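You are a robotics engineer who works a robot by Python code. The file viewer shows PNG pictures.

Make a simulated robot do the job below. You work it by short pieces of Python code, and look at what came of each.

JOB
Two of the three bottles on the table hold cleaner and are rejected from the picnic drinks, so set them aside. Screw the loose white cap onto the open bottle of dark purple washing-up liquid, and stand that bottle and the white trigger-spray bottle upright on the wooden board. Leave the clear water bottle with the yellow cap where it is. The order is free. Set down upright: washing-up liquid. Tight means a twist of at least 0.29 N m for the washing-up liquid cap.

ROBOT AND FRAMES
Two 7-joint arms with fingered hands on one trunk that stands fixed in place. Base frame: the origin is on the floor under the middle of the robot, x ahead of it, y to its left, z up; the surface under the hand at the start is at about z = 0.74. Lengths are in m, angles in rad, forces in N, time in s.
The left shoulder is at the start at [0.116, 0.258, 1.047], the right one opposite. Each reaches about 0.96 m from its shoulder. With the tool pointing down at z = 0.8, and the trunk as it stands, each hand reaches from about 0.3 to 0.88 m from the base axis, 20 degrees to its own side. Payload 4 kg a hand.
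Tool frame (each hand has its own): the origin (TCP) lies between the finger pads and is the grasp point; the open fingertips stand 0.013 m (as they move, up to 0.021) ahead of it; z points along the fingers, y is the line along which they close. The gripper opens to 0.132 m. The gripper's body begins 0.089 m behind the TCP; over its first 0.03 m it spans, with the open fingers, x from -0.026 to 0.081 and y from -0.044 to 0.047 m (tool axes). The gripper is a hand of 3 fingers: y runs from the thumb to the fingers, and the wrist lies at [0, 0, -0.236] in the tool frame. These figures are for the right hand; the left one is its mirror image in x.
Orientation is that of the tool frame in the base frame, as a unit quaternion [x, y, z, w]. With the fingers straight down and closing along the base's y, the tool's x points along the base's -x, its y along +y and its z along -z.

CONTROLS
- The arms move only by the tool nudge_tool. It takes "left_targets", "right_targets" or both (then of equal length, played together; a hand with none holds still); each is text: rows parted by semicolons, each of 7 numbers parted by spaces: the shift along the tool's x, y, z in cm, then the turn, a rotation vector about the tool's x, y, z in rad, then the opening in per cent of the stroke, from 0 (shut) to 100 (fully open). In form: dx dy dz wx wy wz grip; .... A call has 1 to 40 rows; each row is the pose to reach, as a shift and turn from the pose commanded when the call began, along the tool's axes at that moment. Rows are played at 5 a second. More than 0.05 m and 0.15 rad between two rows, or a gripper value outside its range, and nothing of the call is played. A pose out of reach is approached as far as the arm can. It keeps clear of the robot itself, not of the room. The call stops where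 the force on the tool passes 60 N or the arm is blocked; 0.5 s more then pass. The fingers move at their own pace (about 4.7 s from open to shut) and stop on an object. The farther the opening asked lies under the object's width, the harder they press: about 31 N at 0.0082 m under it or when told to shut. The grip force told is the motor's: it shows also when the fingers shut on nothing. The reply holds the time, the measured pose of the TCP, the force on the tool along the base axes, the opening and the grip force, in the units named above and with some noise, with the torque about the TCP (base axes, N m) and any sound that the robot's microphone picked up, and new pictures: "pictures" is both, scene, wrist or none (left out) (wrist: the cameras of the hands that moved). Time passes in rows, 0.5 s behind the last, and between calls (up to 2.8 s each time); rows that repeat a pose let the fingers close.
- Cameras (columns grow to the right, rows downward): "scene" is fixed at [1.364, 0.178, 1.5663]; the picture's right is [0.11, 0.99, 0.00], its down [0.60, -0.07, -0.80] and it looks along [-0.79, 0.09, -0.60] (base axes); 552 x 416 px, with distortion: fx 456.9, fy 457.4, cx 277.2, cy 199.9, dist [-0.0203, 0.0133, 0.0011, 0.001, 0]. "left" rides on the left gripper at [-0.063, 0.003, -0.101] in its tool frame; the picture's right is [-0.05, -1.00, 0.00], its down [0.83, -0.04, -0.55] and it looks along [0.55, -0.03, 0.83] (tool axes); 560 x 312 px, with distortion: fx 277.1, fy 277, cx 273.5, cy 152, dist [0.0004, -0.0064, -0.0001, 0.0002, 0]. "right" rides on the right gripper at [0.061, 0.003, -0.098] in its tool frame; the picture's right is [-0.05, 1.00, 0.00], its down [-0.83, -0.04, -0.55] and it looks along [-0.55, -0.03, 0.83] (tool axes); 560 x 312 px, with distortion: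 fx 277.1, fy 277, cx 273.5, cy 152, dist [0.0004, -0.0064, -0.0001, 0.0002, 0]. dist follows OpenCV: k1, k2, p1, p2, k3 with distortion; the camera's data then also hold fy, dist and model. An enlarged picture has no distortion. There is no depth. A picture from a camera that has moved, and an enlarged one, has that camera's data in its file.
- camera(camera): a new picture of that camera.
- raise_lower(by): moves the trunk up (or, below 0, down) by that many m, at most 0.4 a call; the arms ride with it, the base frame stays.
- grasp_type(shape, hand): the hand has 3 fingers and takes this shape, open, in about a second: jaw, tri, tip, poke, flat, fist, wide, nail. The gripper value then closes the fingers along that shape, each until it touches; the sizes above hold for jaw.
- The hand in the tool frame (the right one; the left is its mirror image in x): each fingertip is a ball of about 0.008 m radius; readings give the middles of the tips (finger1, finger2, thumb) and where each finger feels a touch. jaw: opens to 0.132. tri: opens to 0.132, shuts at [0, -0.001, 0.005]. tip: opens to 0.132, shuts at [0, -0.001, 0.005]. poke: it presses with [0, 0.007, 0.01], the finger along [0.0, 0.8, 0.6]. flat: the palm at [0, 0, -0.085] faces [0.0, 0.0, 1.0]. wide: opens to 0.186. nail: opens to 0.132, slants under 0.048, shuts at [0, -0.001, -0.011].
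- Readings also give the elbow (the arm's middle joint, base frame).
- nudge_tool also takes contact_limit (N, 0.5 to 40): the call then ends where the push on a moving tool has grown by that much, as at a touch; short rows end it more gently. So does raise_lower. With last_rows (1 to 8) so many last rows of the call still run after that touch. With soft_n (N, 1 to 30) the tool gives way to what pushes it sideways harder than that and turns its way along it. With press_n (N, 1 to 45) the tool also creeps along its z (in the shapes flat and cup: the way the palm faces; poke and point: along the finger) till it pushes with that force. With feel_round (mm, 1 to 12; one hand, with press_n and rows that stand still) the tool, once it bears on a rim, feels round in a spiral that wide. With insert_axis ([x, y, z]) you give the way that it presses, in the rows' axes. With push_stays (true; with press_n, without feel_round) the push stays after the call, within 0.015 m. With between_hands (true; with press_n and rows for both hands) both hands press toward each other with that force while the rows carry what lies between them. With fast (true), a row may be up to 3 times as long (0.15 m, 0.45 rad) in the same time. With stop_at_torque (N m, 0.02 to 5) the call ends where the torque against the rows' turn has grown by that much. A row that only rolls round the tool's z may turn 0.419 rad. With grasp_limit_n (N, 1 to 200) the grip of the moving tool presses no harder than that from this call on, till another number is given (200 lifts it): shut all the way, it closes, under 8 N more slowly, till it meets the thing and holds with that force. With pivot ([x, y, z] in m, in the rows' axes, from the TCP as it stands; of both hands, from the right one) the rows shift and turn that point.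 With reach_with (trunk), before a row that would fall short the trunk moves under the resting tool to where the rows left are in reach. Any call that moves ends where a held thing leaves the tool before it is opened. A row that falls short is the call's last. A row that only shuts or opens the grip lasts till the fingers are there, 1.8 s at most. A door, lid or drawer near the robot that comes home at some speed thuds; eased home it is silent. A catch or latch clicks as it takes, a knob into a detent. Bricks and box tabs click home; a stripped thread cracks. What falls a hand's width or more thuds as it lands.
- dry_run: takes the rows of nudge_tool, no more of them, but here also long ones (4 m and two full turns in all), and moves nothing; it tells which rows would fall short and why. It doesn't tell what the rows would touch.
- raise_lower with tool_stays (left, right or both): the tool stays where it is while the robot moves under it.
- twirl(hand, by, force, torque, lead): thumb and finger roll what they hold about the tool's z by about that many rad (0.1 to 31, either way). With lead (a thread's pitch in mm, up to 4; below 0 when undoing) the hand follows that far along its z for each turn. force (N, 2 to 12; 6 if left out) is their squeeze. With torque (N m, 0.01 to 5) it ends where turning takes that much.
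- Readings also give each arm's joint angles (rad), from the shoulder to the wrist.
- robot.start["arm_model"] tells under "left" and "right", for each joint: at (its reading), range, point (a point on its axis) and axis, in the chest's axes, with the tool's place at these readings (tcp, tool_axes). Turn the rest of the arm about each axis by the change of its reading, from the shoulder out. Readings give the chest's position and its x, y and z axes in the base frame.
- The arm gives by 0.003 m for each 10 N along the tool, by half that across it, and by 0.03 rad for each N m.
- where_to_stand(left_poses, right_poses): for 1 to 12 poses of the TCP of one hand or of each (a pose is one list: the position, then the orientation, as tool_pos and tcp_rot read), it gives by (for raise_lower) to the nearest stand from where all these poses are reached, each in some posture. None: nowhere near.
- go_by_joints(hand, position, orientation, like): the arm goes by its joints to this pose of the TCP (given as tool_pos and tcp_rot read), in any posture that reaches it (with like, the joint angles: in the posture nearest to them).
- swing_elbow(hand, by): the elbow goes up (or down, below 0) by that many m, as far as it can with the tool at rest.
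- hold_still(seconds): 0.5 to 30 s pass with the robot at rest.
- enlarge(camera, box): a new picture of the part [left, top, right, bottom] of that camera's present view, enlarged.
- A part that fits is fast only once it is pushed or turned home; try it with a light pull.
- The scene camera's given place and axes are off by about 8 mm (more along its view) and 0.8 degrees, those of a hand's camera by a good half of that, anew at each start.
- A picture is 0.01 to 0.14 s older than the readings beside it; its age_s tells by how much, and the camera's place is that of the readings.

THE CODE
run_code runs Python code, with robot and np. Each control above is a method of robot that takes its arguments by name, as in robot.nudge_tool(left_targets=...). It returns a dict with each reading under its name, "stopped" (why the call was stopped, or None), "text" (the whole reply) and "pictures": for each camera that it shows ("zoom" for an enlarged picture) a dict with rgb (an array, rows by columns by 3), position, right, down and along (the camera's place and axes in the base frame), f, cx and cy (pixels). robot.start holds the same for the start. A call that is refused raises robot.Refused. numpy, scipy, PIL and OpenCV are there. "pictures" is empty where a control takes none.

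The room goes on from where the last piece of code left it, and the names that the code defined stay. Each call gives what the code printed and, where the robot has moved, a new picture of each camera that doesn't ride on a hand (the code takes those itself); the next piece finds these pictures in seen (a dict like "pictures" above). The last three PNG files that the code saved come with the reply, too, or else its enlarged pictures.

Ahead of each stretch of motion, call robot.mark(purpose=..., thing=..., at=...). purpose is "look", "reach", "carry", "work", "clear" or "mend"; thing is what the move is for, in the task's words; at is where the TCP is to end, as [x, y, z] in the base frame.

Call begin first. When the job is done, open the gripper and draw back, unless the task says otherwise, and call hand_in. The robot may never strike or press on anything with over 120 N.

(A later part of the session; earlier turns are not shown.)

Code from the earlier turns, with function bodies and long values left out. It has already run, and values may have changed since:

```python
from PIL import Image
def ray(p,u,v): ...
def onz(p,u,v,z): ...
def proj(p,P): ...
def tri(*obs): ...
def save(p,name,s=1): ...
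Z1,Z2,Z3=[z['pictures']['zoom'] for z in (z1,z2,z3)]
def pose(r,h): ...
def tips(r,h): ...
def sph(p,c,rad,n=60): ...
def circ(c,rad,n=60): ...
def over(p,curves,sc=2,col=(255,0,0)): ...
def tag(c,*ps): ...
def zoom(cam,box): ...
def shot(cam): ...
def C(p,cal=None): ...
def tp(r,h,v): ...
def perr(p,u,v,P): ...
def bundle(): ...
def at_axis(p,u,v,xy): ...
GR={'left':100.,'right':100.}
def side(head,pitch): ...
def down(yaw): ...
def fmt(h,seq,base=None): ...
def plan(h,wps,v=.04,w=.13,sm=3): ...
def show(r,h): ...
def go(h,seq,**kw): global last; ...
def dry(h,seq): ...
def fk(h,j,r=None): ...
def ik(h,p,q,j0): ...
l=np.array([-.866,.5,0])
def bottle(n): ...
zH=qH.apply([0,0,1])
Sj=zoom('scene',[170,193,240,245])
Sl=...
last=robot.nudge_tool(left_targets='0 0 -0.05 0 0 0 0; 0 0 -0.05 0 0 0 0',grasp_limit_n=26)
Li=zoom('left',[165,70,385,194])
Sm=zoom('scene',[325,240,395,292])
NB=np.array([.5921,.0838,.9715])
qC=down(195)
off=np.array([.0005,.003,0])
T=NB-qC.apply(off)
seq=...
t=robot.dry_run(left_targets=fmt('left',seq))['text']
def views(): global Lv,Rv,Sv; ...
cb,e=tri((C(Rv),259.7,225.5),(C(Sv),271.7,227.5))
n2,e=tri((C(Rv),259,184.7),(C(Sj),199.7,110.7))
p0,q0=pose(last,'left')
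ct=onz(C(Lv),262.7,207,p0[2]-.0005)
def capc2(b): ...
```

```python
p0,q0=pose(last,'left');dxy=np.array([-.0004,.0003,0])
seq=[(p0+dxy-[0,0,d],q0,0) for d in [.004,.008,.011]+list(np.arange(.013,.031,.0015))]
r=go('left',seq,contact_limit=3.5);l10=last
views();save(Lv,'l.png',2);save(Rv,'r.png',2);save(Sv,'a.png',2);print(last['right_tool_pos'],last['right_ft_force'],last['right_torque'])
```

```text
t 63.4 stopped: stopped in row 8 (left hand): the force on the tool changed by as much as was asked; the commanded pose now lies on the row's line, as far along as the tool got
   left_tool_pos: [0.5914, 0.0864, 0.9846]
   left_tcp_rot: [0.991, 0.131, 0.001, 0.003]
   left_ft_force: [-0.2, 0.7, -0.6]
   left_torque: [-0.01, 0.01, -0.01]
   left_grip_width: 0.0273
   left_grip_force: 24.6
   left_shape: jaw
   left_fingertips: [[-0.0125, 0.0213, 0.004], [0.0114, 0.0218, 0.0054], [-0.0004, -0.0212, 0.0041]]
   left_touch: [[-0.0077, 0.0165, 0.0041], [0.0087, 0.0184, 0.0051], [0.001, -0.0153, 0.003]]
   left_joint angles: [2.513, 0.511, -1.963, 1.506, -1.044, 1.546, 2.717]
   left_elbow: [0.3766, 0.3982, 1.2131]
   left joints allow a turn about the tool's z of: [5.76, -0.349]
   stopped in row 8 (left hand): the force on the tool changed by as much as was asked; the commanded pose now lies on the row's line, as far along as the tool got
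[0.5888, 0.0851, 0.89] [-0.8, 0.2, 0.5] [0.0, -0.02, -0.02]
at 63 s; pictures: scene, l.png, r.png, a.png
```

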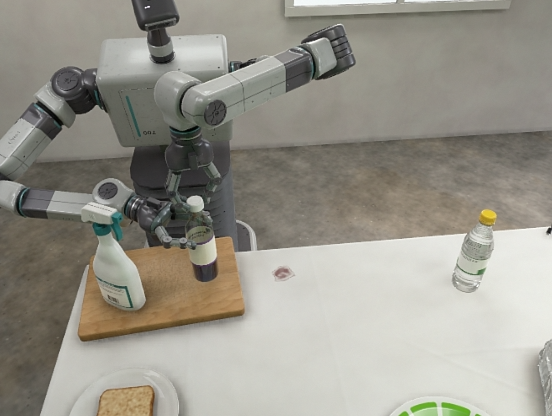

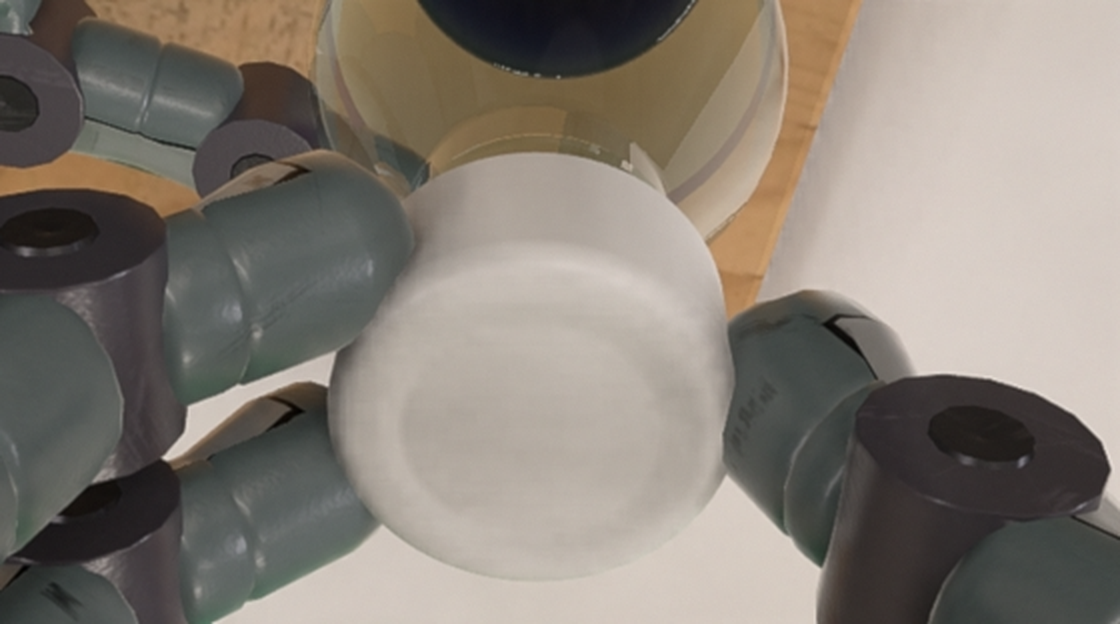

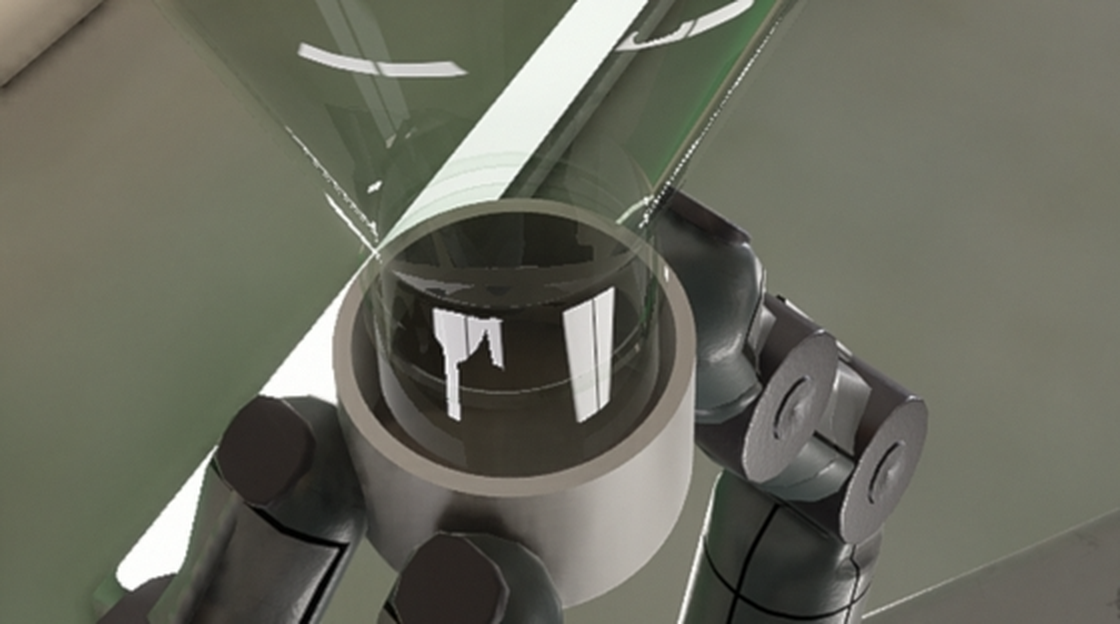

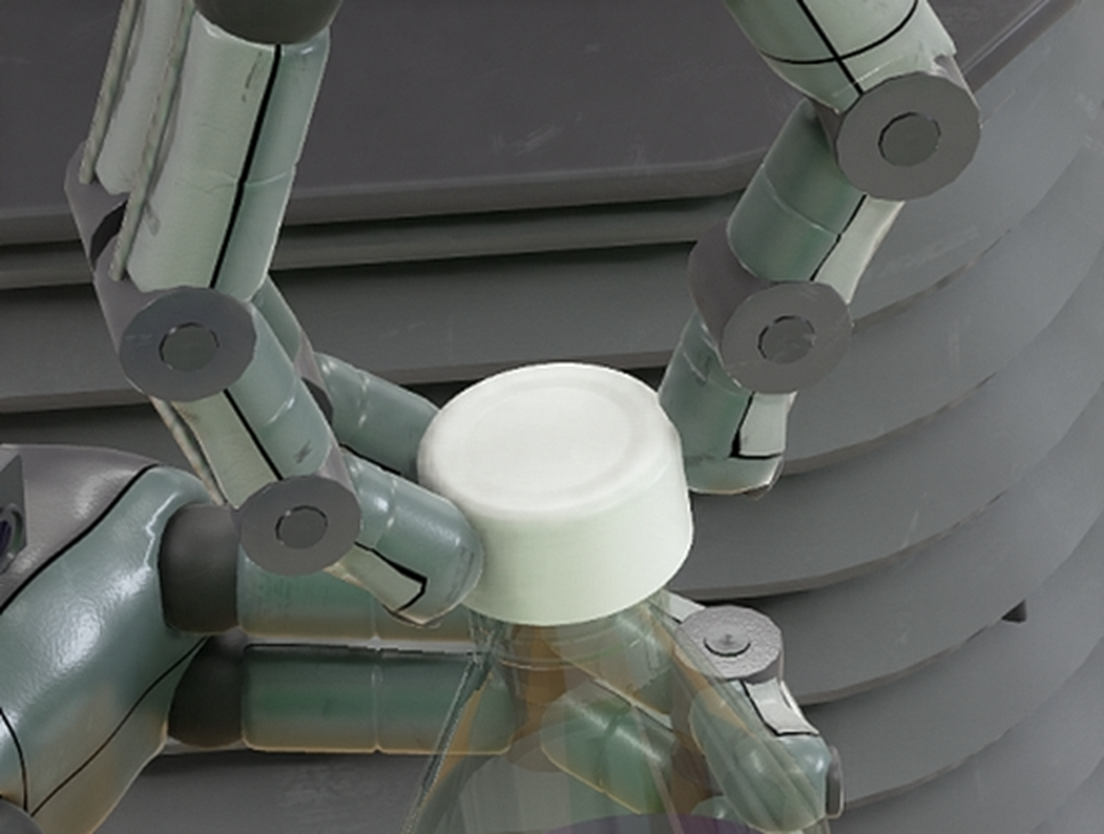

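```python
p0,q0=pose(last,'left')
robot.mark(purpose='work',thing='white cap on the washing-up liquid',at=(p0-[0,0,.004]).tolist())
ang=np.cumsum([.08,.14]+[.2]*18+[.15]+[.1]*16);print(ang[-1])
rows='; '.join('0 0 0 0 0 %.3f 0'%a for a in ang)
print(robot.dry_run(left_targets=rows)['text'])
Rlab0=shot('right')
last=robot.nudge_tool(left_targets=rows,press_n=4,stop_at_torque=.17,pivot=[0,.002,0],grasp_limit_n=20);show(last,'left');l11=last
views();save(Lv,'l.png',2);save(Rv,'r.png',2);save(Sv,'a.png',2);print(last['right_tool_pos'],last['right_ft_force'],last['right_torque'])
```

```text
5.569999999999996
every row is in reach
left fingertips at the last pose, as now bent (base frame): [[0.602, 0.065, 0.981], [0.616, 0.084, 0.98], [0.573, 0.098, 0.981]]
t 71.2 stopped: None
   left_tool_pos: [0.5896, 0.0851, 0.9719]
   left_tcp_rot: [0.883, 0.469, -0.001, 0.002]
   left_ft_force: [-0.9, -0.9, 3.5]
   left_torque: [0.01, 0.02, 0.06]
   left_grip_width: 0.0273
   left_grip_force: 19.9
   left_shape: jaw
   left_fingertips: [[-0.0125, 0.0213, 0.004], [0.0114, 0.0218, 0.0054], [-0.0004, -0.0212, 0.0041]]
   left_touch: [[-0.0085, 0.0169, 0.0031], [0.0087, 0.0182, 0.0053], [0.0008, -0.0142, 0.0039]]
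   left_joint angles: [2.094, 0.539, -1.421, 1.503, -1.415, 1.824, -2.742]
   left_elbow: [0.4161, 0.407, 1.1119]
   left joints allow a turn about the tool's z of: [0.175, -5.76]
[0.5888, 0.0854, 0.8899] [0.4, 1.6, -0.3] [-0.03, -0.06, -0.01]
at 71 s; pictures: scene, l.png, r.png, a.png
```

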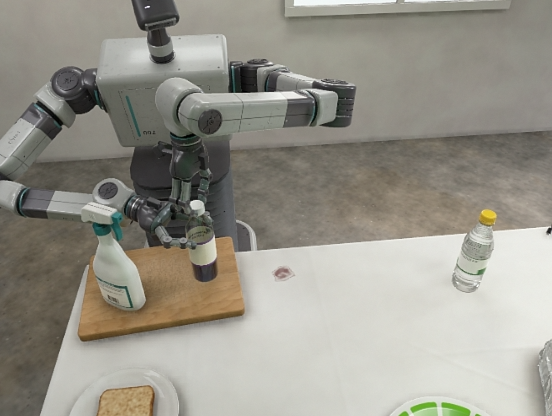

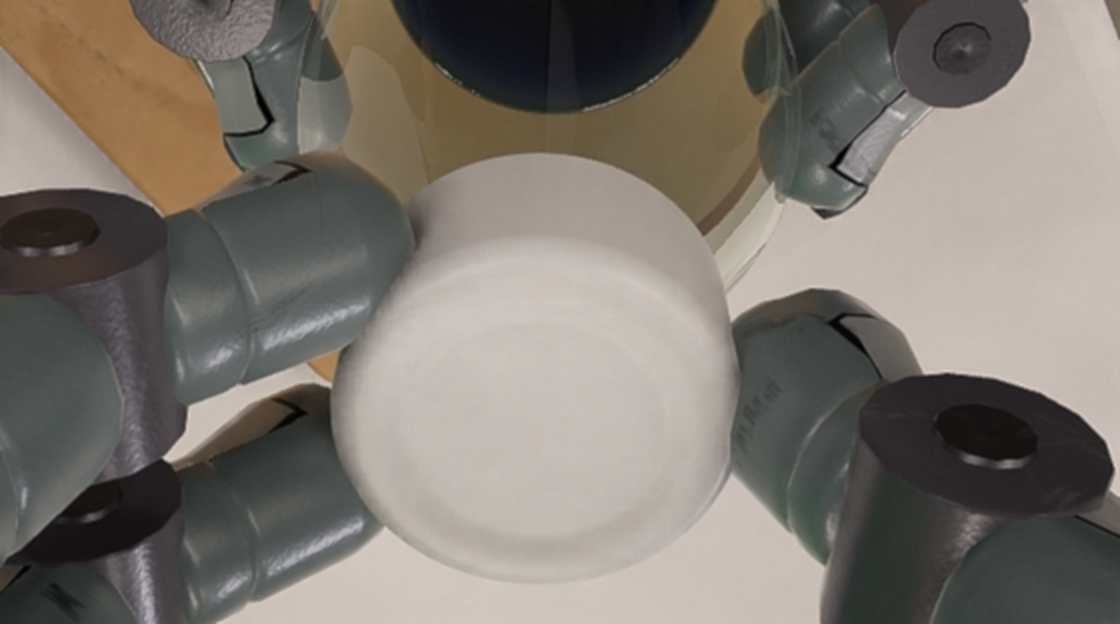

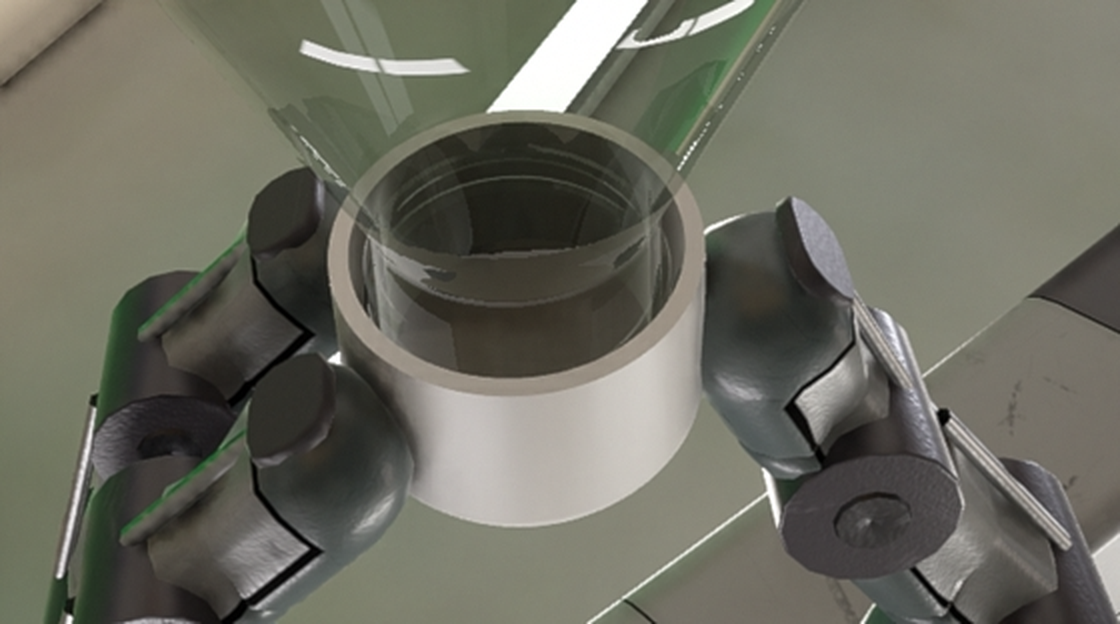

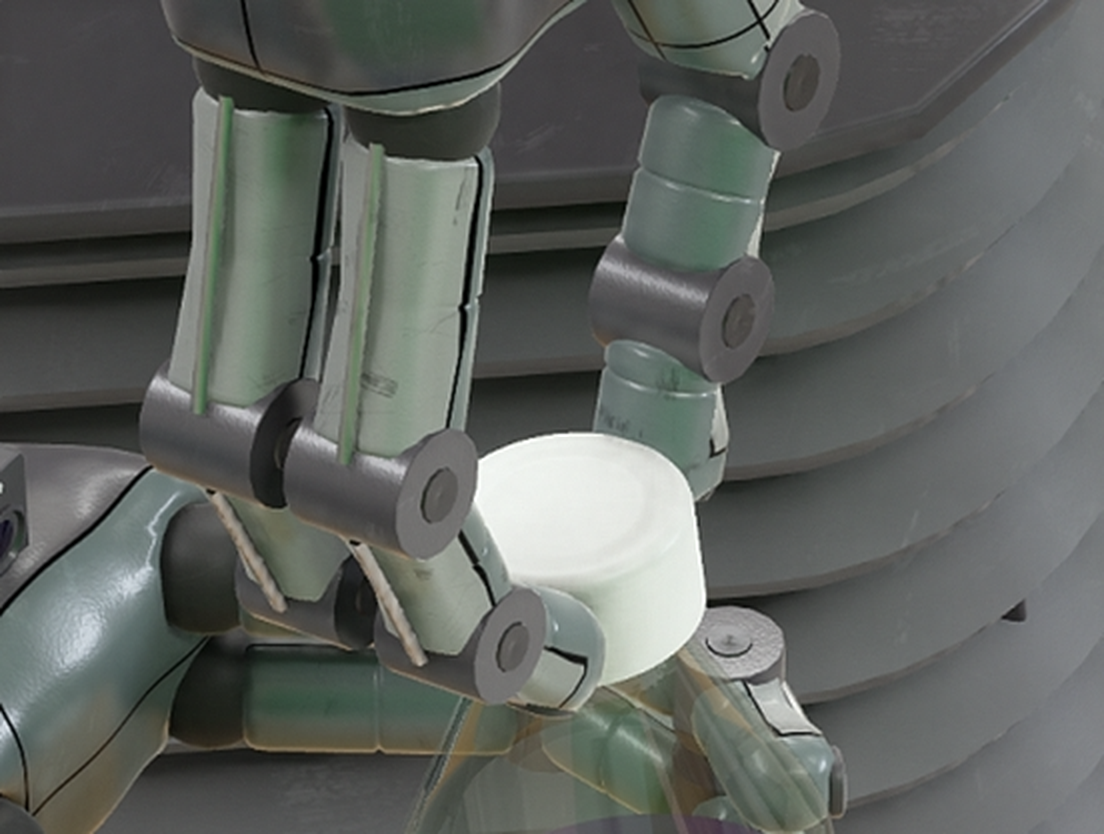

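```python
ang=-np.cumsum([.15,.3,.38,.38,.38,.38,.35,.2,.08])
rows='0 0 0 0 0 0 36; '+'; '.join('0 0 -0.1 0 0 %.3f 36'%a for a in ang)
last=robot.nudge_tool(left_targets=rows,pivot=[0,.002,0]);GR['left']=36;show(last,'left')
views();save(Lv,'l.png',2);save(Rv,'r.png',2);save(Sv,'a.png',2);print(last['right_tool_pos'],last['right_ft_force'],last['right_torque'])
```

```text
t 74.4 stopped: None
   left_tool_pos: [0.5924, 0.0828, 0.9717]
   left_tcp_rot: [-0.216, 0.976, -0.001, 0.0]
   left_ft_force: [-0.9, -0.2, -0.1]
   left_torque: [-0.03, -0.01, -0.03]
   left_grip_width: 0.0474
   left_grip_force: 0.2
   left_shape: jaw
   left_fingertips: [[-0.0114, 0.0324, 0.0052], [0.0113, 0.032, 0.005], [-0.0004, -0.0331, 0.005]]
   left_joint angles: [2.18, 0.538, -1.536, 1.492, -1.346, 1.761, -0.155]
   left_elbow: [0.4119, 0.4067, 1.1314]
   left joints allow a turn about the tool's z of: [2.793, -3.142]
[0.5886, 0.0849, 0.89] [-0.4, -0.4, -0.2] [-0.01, -0.05, 0.06]
at 74 s; pictures: scene, l.png, r.png, a.png
```

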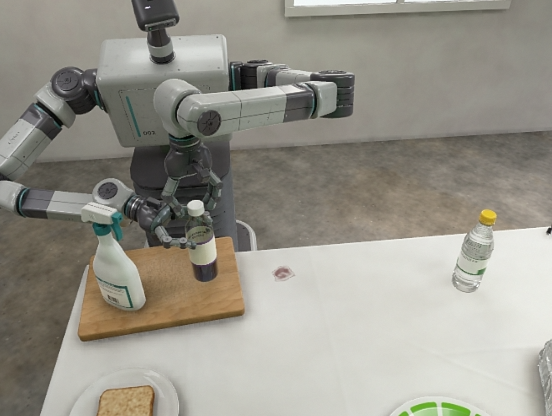

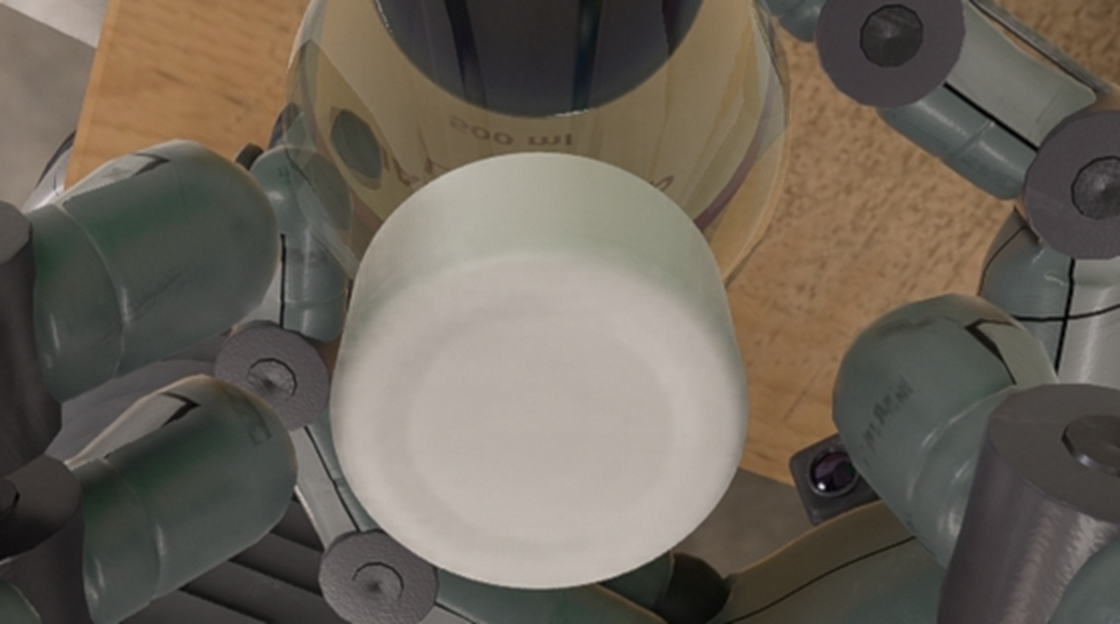

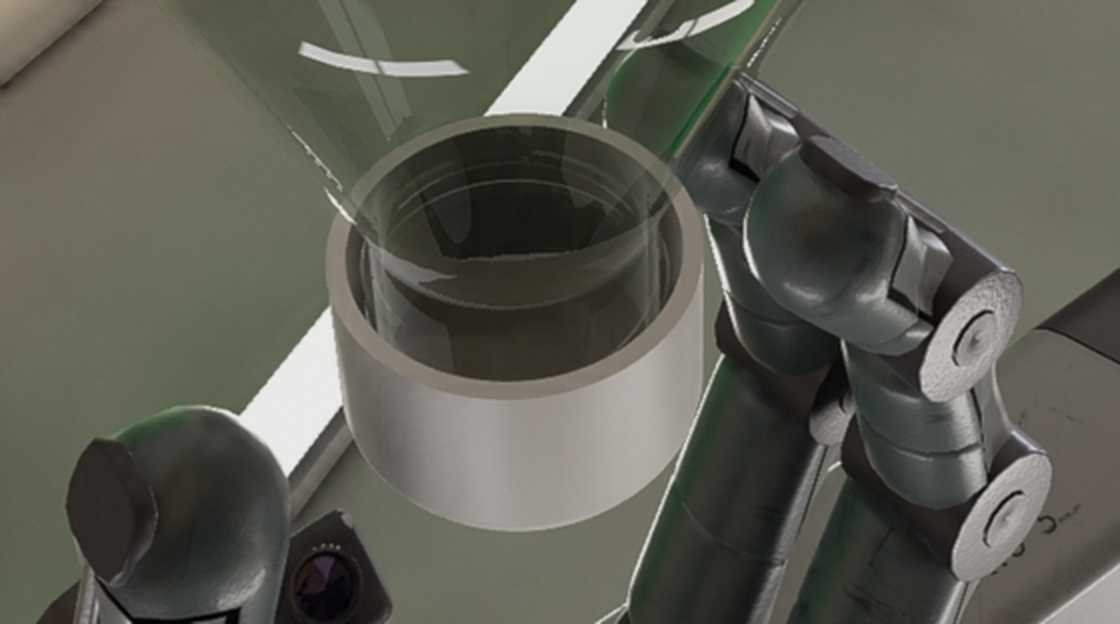

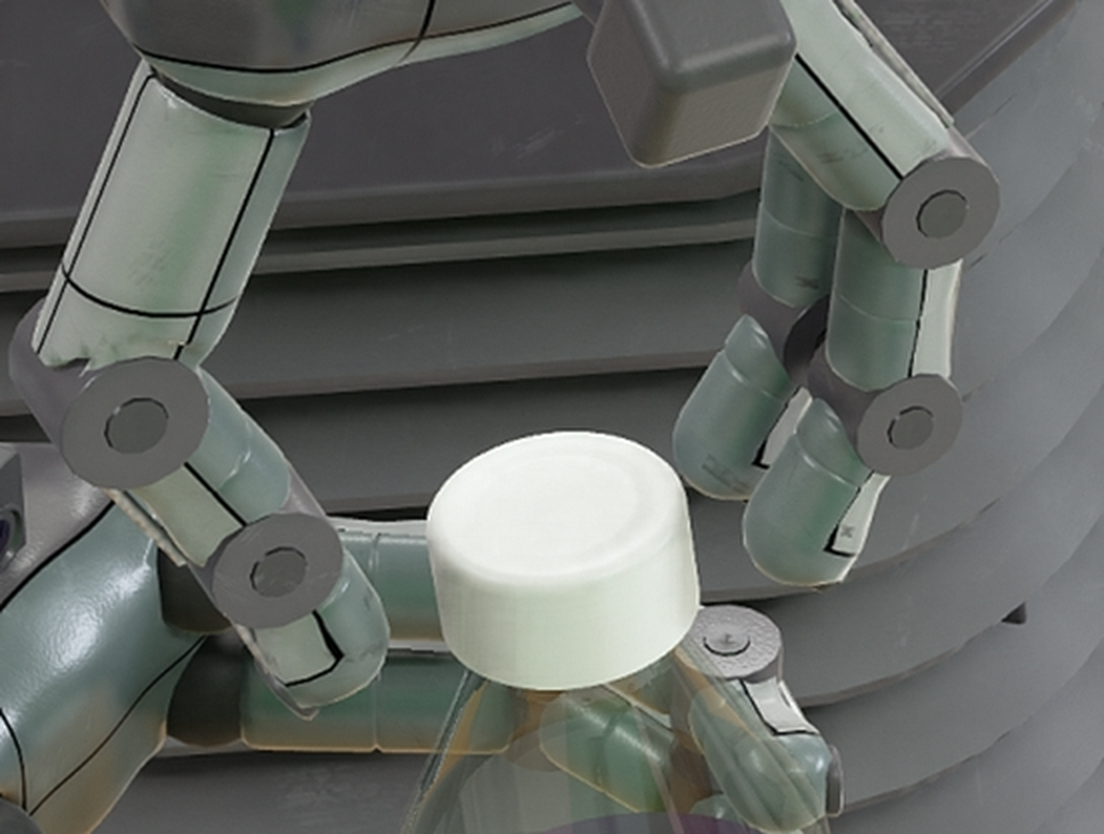

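```python
def tq(n=12):
    rs=[robot.camera(camera='left') for _ in range(n)]
    if 'left_torque' not in rs[0]: return None
    return np.mean([r['left_torque'] for r in rs],0),np.mean([r['right_torque'] for r in rs],0)
print('free',tq())
last=robot.nudge_tool(left_targets='0 0 0 0 0 0 0',grasp_limit_n=26);GR['left']=0;show(last,'left');l12=last
rows='; '.join('0 0 0 0 0 %.3f 0'%(.065*k) for k in range(1,41))
last=robot.nudge_tool(left_targets=rows,press_n=3,stop_at_torque=.24,pivot=[0,.0017,0]);show(last,'left');l13=last
print('turned',(pose(l12,'left')[1].inv()*pose(last,'left')[1]).as_rotvec())
views();save(Lv,'l.png',2);save(Rv,'r.png',2);print(last['right_tool_pos'],last['right_ft_force'],last['right_torque']);print(tq())
```

```text
free None
t 76.0 stopped: None
   left_tool_pos: [0.5924, 0.083, 0.9712]
   left_tcp_rot: [-0.214, 0.977, 0.0, -0.001]
   left_ft_force: [-0.5, 0.6, -0.3]
   left_mean force: [-0.29, 0.16, 0.29]
   left_torque: [0.01, 0.03, -0.03]
   left_grip_width: 0.028
   left_grip_force: 18.3
   left_shape: jaw
   left_fingertips: [[-0.0121, 0.021, 0.0041], [0.0124, 0.0224, 0.0047], [0.0002, -0.0221, 0.0039]]
   left_touch: [[-0.008, 0.0165, 0.0052], [0.0091, 0.017, 0.0047], [-0.001, -0.0166, 0.0027]]
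   left_joint angles: [2.178, 0.538, -1.536, 1.492, -1.346, 1.761, -0.159]
   left_elbow: [0.4119, 0.4067, 1.1314]
   left joints allow a turn about the tool's z of: [2.793, -3.142]
t 81.3 stopped: stopped in row 23 (left hand): the torque grew by the amount asked; the commanded pose is now the measured one
   left_tool_pos: [0.5901, 0.0834, 0.9698]
   left_tcp_rot: [0.457, 0.889, -0.002, 0.0]
   left_ft_force: [-0.1, -0.7, 2.2]
   left_torque: [0.01, 0.01, 0.13]
   left_grip_width: 0.028
   left_grip_force: 26.2
   left_shape: jaw
   left_fingertips: [[-0.0121, 0.021, 0.0041], [0.0114, 0.0208, 0.0053], [0.0, -0.0207, 0.0026]]
   left_touch: [[-0.009, 0.0159, 0.0039], [0.0097, 0.0162, 0.0054], [-0.001, -0.015, 0.0031]]
   left_joint angles: [2.107, 0.536, -1.442, 1.501, -1.408, 1.812, -1.524]
   left_elbow: [0.4164, 0.4036, 1.1124]
   left joints allow a turn about the tool's z of: [1.396, -4.538]
   stopped in row 23 (left hand): the torque grew by the amount asked; the commanded pose is now the measured one
turned [ 0.0032 -0.001   1.3809]
[0.5889, 0.0852, 0.8899] [0.3, -0.3, -0.4] [0.0, -0.03, -0.09]
None
at 81 s; pictures: scene, l.png, r.png
```

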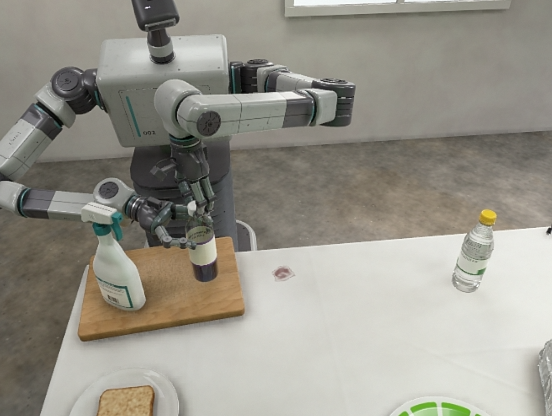

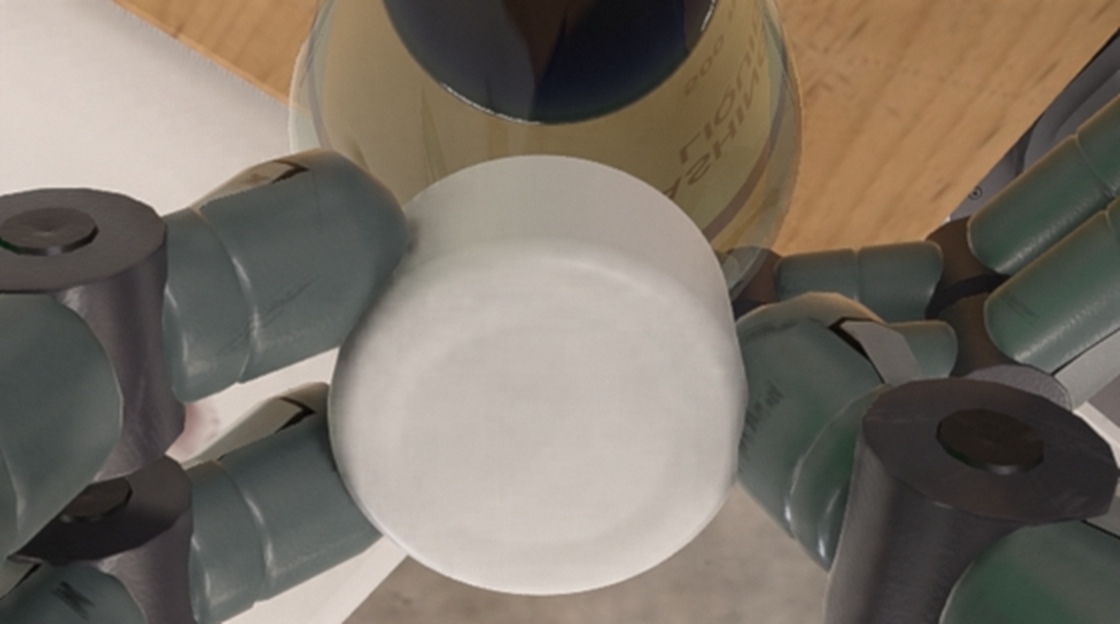

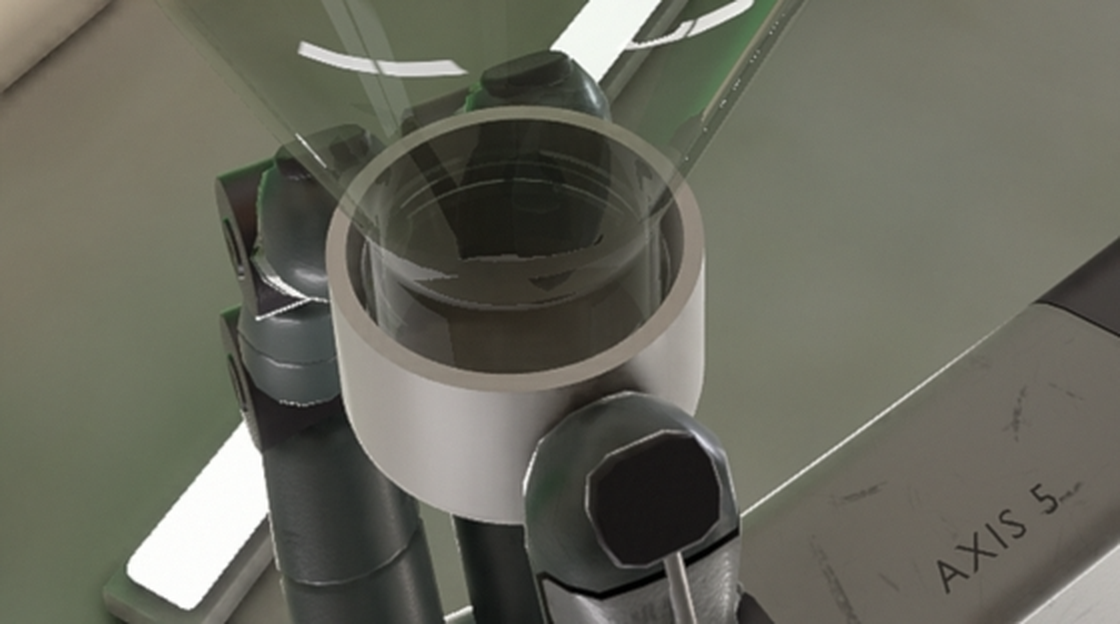

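```python
rows='; '.join('0 0 0 0 0 %.3f 0'%(.02*k) for k in range(1,21))
last=robot.nudge_tool(left_targets=rows,stop_at_torque=.30,pivot=[0,.0015,0]);show(last,'left');l14=last
print('turned',(pose(l13,'left')[1].inv()*pose(last,'left')[1]).as_rotvec())
views();save(Rv,'r.png',2);print(last['right_tool_pos'],last['right_tcp_rot'],last['right_ft_force'],last['right_torque'])
Image.fromarray(np.hstack([Rlab0['rgb'],shot('right')['rgb']]).astype(np.uint8)).save('a.png')
```

```text
t 87.8 stopped: stopped in row 13 (left hand): the torque grew by the amount asked; the commanded pose is now the measured one
   left_tool_pos: [0.5901, 0.0842, 0.9695]
   left_tcp_rot: [0.556, 0.831, 0.0, -0.001]
   left_ft_force: [-0.8, 0.0, 1.5]
   left_torque: [0.01, 0.01, 0.33]
   left_grip_width: 0.0279
   left_grip_force: 25.6
   left_shape: jaw
   left_fingertips: [[-0.0121, 0.021, 0.0041], [0.0114, 0.0208, 0.0053], [0.0, -0.0207, 0.0026]]
   left_touch: [[-0.0091, 0.016, 0.0052], [0.0079, 0.016, 0.0047], [0.0008, -0.0156, 0.0029]]
   left_joint angles: [2.098, 0.532, -1.429, 1.497, -1.417, 1.824, -1.754]
   left_elbow: [0.42, 0.4039, 1.1143]
   left joints allow a turn about the tool's z of: [1.222, -4.887]
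   stopped in row 13 (left hand): the torque grew by the amount asked; the commanded pose is now the measured one
turned [-0.0024  0.004   0.2297]
[0.5892, 0.0849, 0.8897] [-0.373, 0.655, 0.325, 0.571] [-0.2, 0.9, 0.5] [0.0, 0.0, -0.33]
at 88 s; pictures: scene, r.png, a.png
```

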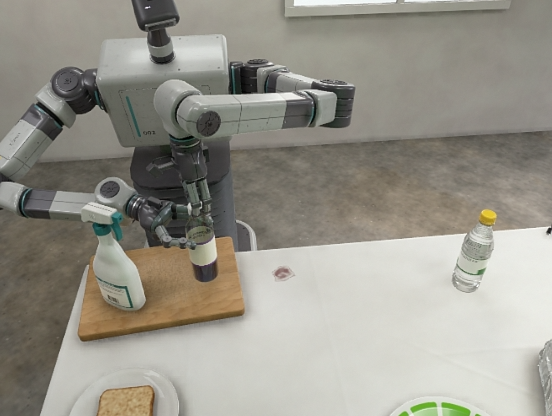

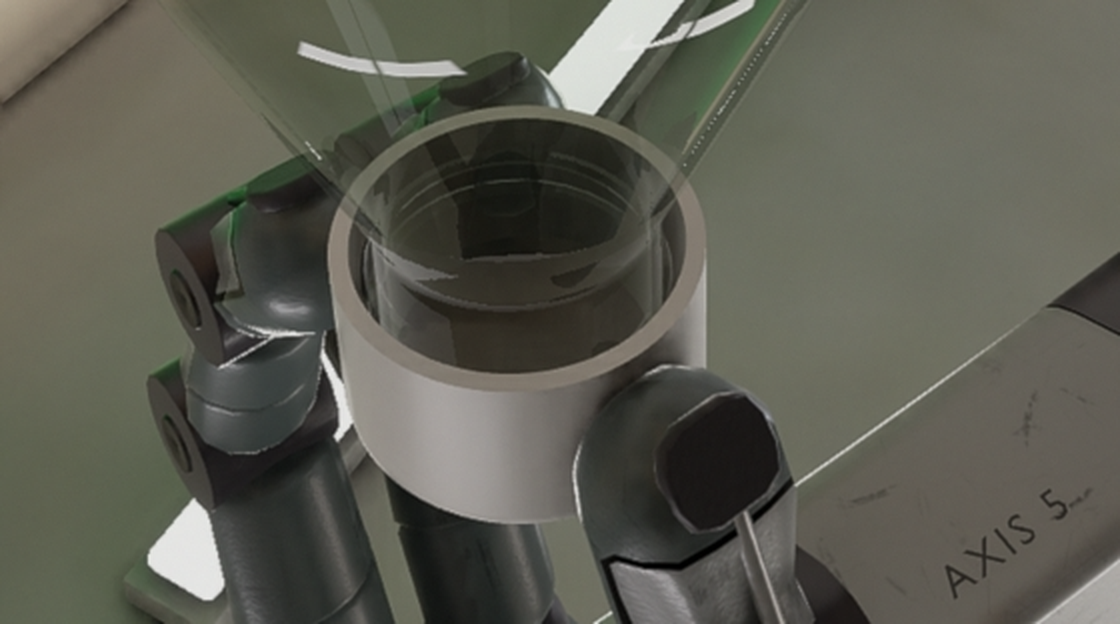

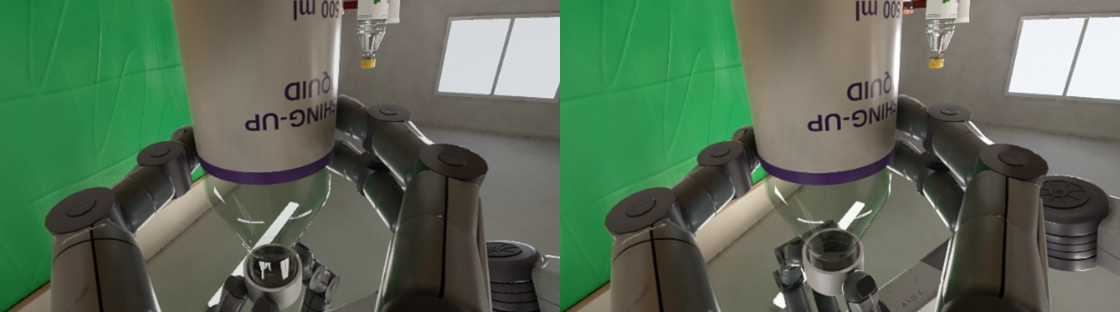

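```python
p0,q0=pose(last,'left');endL=np.array([.54,.29,1.06])
GR['left']=42
seq=plan('left',[(p0+[0,0,.07],q0,55,.02),(endL,q0,90)],v=.035)
t=robot.dry_run(left_targets=fmt('left',seq))['text'];print(t)
if 'every row' in t:
    robot.mark(purpose='clear',thing='white cap on the washing-up liquid',at=endL.tolist())
    r=go('left',[(p0,q0,42)]+seq)
    views();save(Rv,'r.png',2);save(Sv,'a.png',2);print(last['right_tool_pos'],last['right_tcp_rot'],last['right_ft_force'],last['right_torque'])
p0,q0=pose(last,'right');endR=np.array([.47,-.02,1.0]);GR['right']=72
seqR=plan('right',[(p0-.075*zH,q0,76,.02),(endR,side(75,25),90)],v=.03)
dry('right',seqR)
for p,q,g in seqR:
    w=g/100*.066+.009;tt=[p+q.apply(v) for v in ([0,-w,.005],[0,w,.005],[0,-w-.005,-.04])]
    print(np.round([np.linalg.norm(tt[0][:2]-NB[:2])-.04,np.linalg.norm(tt[1][:2]-NB[:2])-.04,min((tt[i]-[.65,-.096,0])@l for i in (0,2))-.042,p[2]],3))
```

```text
every row is in reach
left fingertips at the last pose, as now bent (base frame): [[0.567, 0.287, 1.055], [0.558, 0.309, 1.055], [0.523, 0.282, 1.057]]
t 92.7 stopped: None
   left_tool_pos: [0.5437, 0.2881, 1.0606]
   left_tcp_rot: [0.561, 0.828, 0.001, -0.002]
   left_ft_force: [0.0, -0.7, -0.6]
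   left_torque: [-0.04, 0.01, 0.01]
   left_grip_width: 0.1189
   left_grip_force: 0.0
   left_shape: jaw
   left_fingertips: [[-0.0126, 0.067, 0.005], [0.0122, 0.0676, 0.0065], [-0.0003, -0.0685, 0.0035]]
   left_joint angles: [2.421, 1.012, -1.597, 1.635, -1.257, 1.963, -2.08]
   left_elbow: [0.2938, 0.5266, 1.151]
   left joints allow a turn about the tool's z of: [0.873, -5.236]
[0.589, 0.0853, 0.8896] [-0.377, 0.653, 0.327, 0.57] [-1.0, -0.6, 1.2] [-0.01, -0.07, 0.02]
every row is in reach
right fingertips at the last pose, as now bent (base frame): [[0.438, -0.011, 0.987], [0.442, -0.002, 1.009], [0.508, -0.026, 0.999]]
[0.014 0.021 0.039 0.89 ]
[0.015 0.021 0.039 0.891]
[0.02  0.025 0.038 0.893]
[0.029 0.034 0.037 0.896]
[0.041 0.048 0.036 0.902]
[0.051 0.066 0.038 0.913]
[0.059 0.087 0.043 0.93 ]
[0.066 0.11  0.05  0.95 ]
[0.075 0.133 0.058 0.971]
[0.082 0.15  0.065 0.987]
[0.087 0.16  0.07  0.997]
[0.089 0.164 0.072 1.   ]
at 93 s; pictures: scene, r.png, a.png
```

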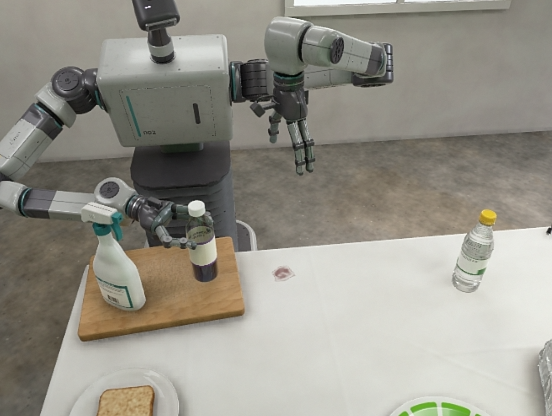

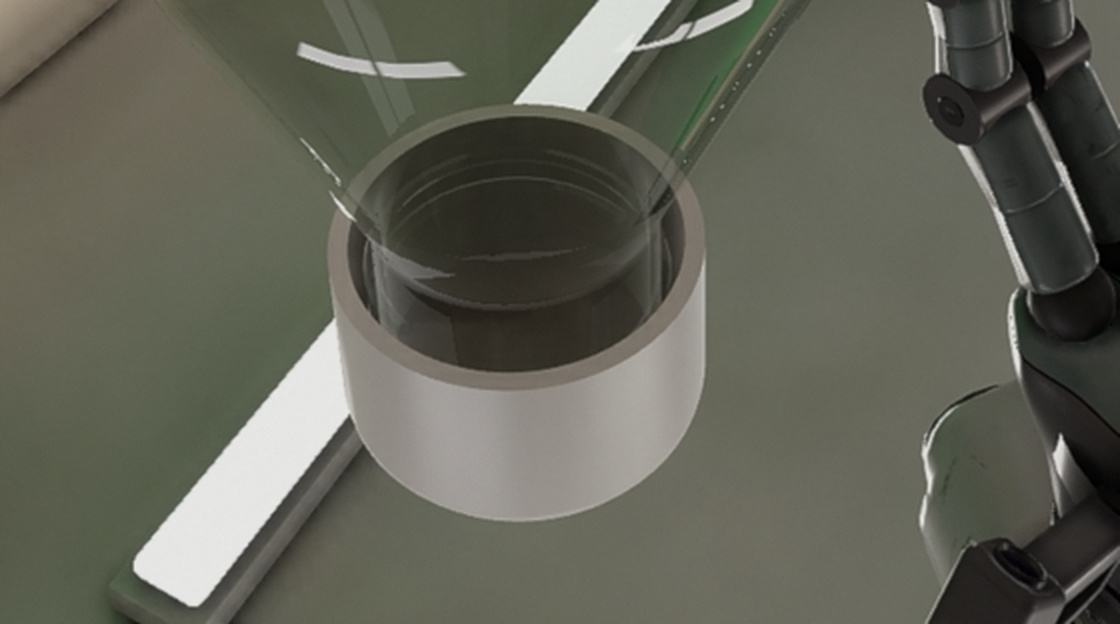

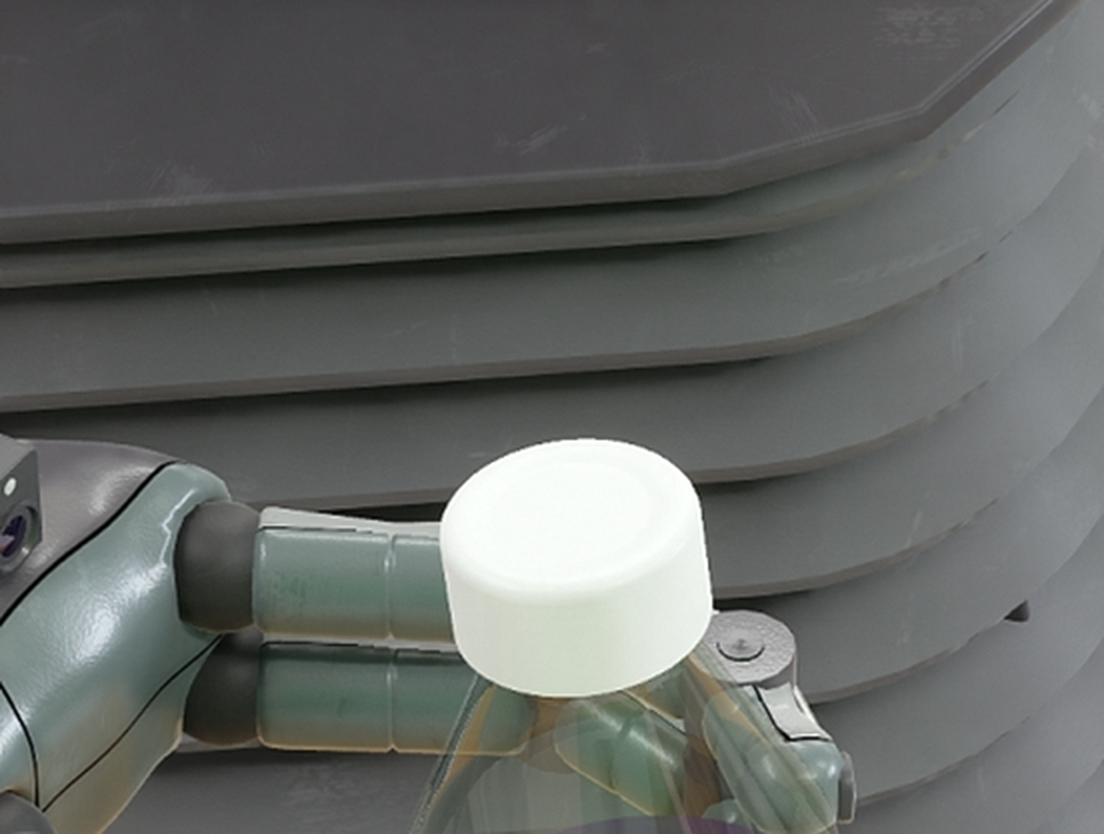

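```python
robot.mark(purpose='clear',thing='bottle of washing-up liquid',at=endR.tolist())
r=go('right',[(p0,q0,72)]+seqR)
Sz=zoom('scene',[50,175,280,348]);save(Sz,'a.png',2)
Zw=zoom('scene',[390,180,510,300]);Image.fromarray(np.hstack([Z1['rgb'],Zw['rgb']]).astype(np.uint8)).save('b.png')
Image.fromarray(shot('right')['rgb'][::-1,::-1].astype(np.uint8)).resize((1120,624)).save('r.png')
```

```text
t 97.8 stopped: None
   right_tool_pos: [0.4712, -0.0206, 0.9991]
   right_tcp_rot: [-0.513, 0.67, 0.328, 0.425]
   right_ft_force: [0.1, 0.2, -0.5]
   right_torque: [0.0, 0.01, 0.0]
   right_grip_width: 0.1178
   right_grip_force: 0.0
   right_shape: jaw
   right_fingertips: [[0.0117, 0.0675, 0.0055], [-0.0118, 0.0665, 0.0039], [0.0, -0.0673, 0.0042]]
   right_joint angles: [2.803, 1.129, -2.512, 2.402, -0.398, 0.255, 0.485]
   right_elbow: [0.2368, -0.5578, 1.1564]
   right joints allow a turn about the tool's z of: [2.618, -4.014]
at 98 s; pictures: scene, a.png, b.png, r.png
```

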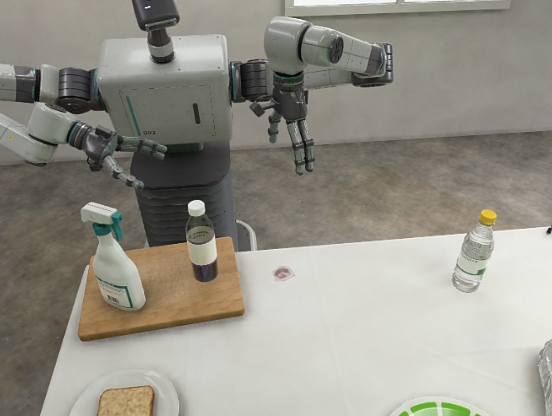

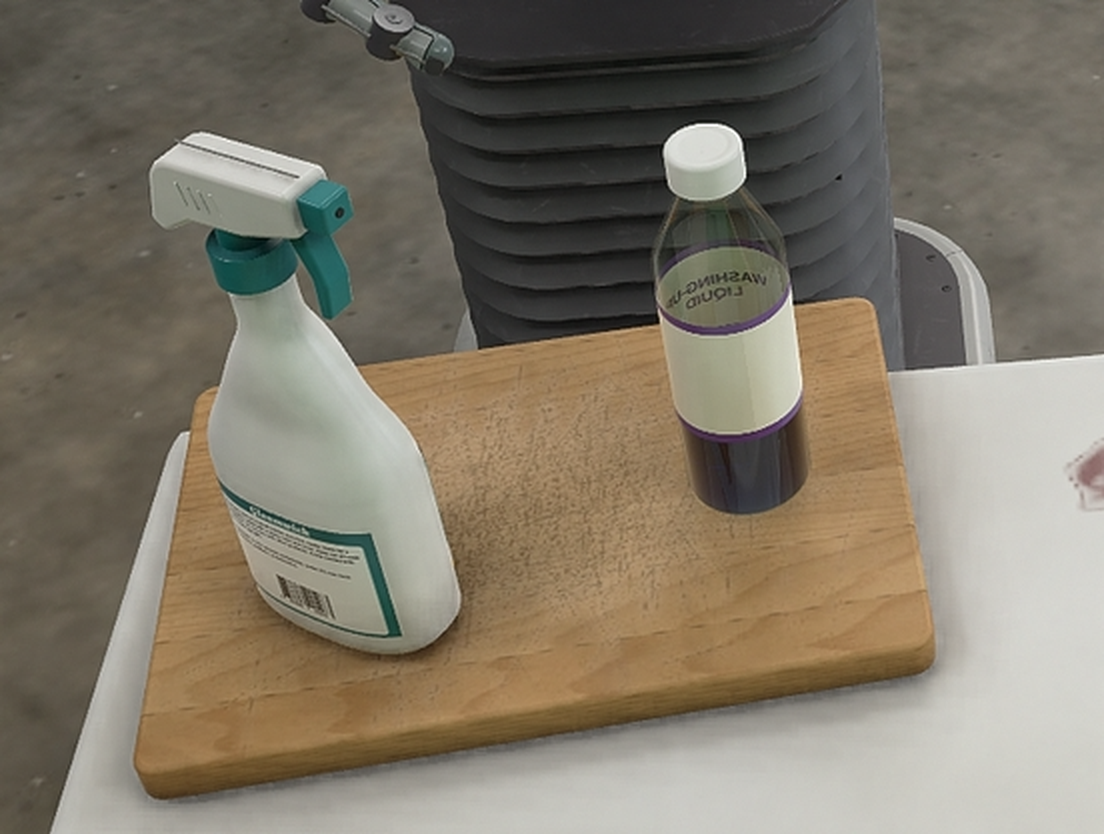

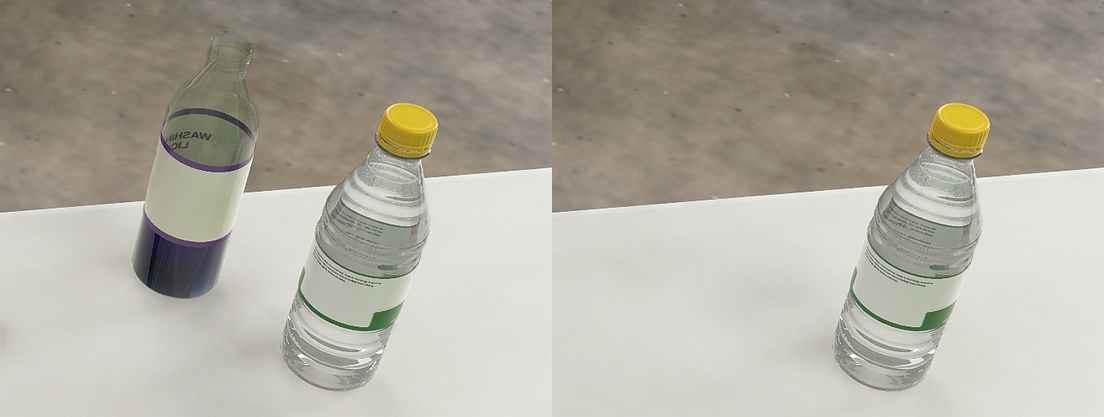

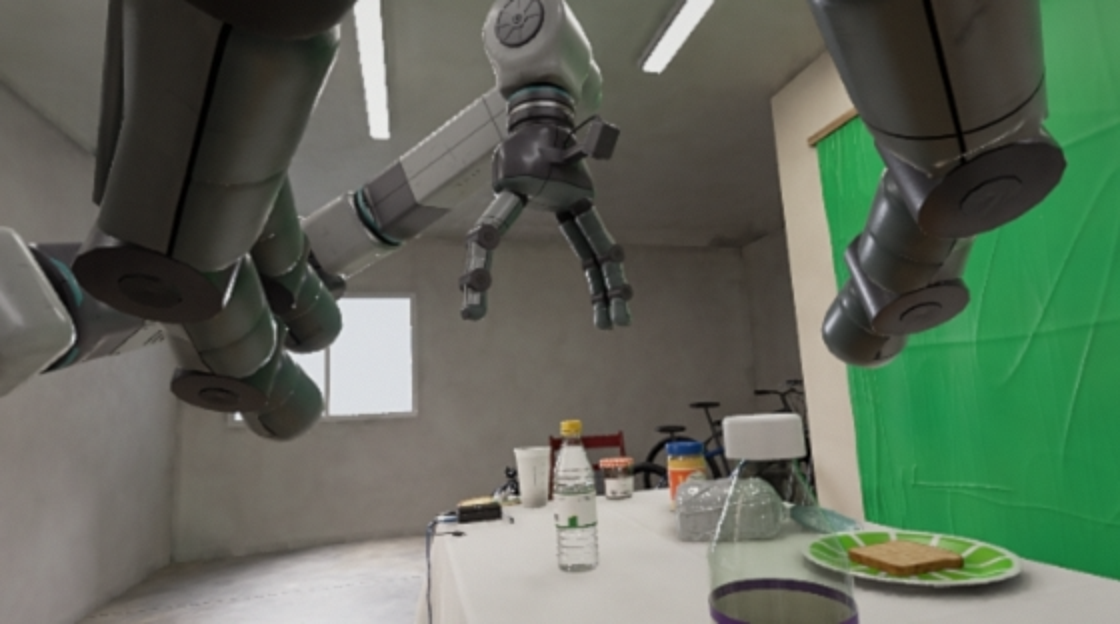

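Request:
hand_in()

```text
Handed in.
```

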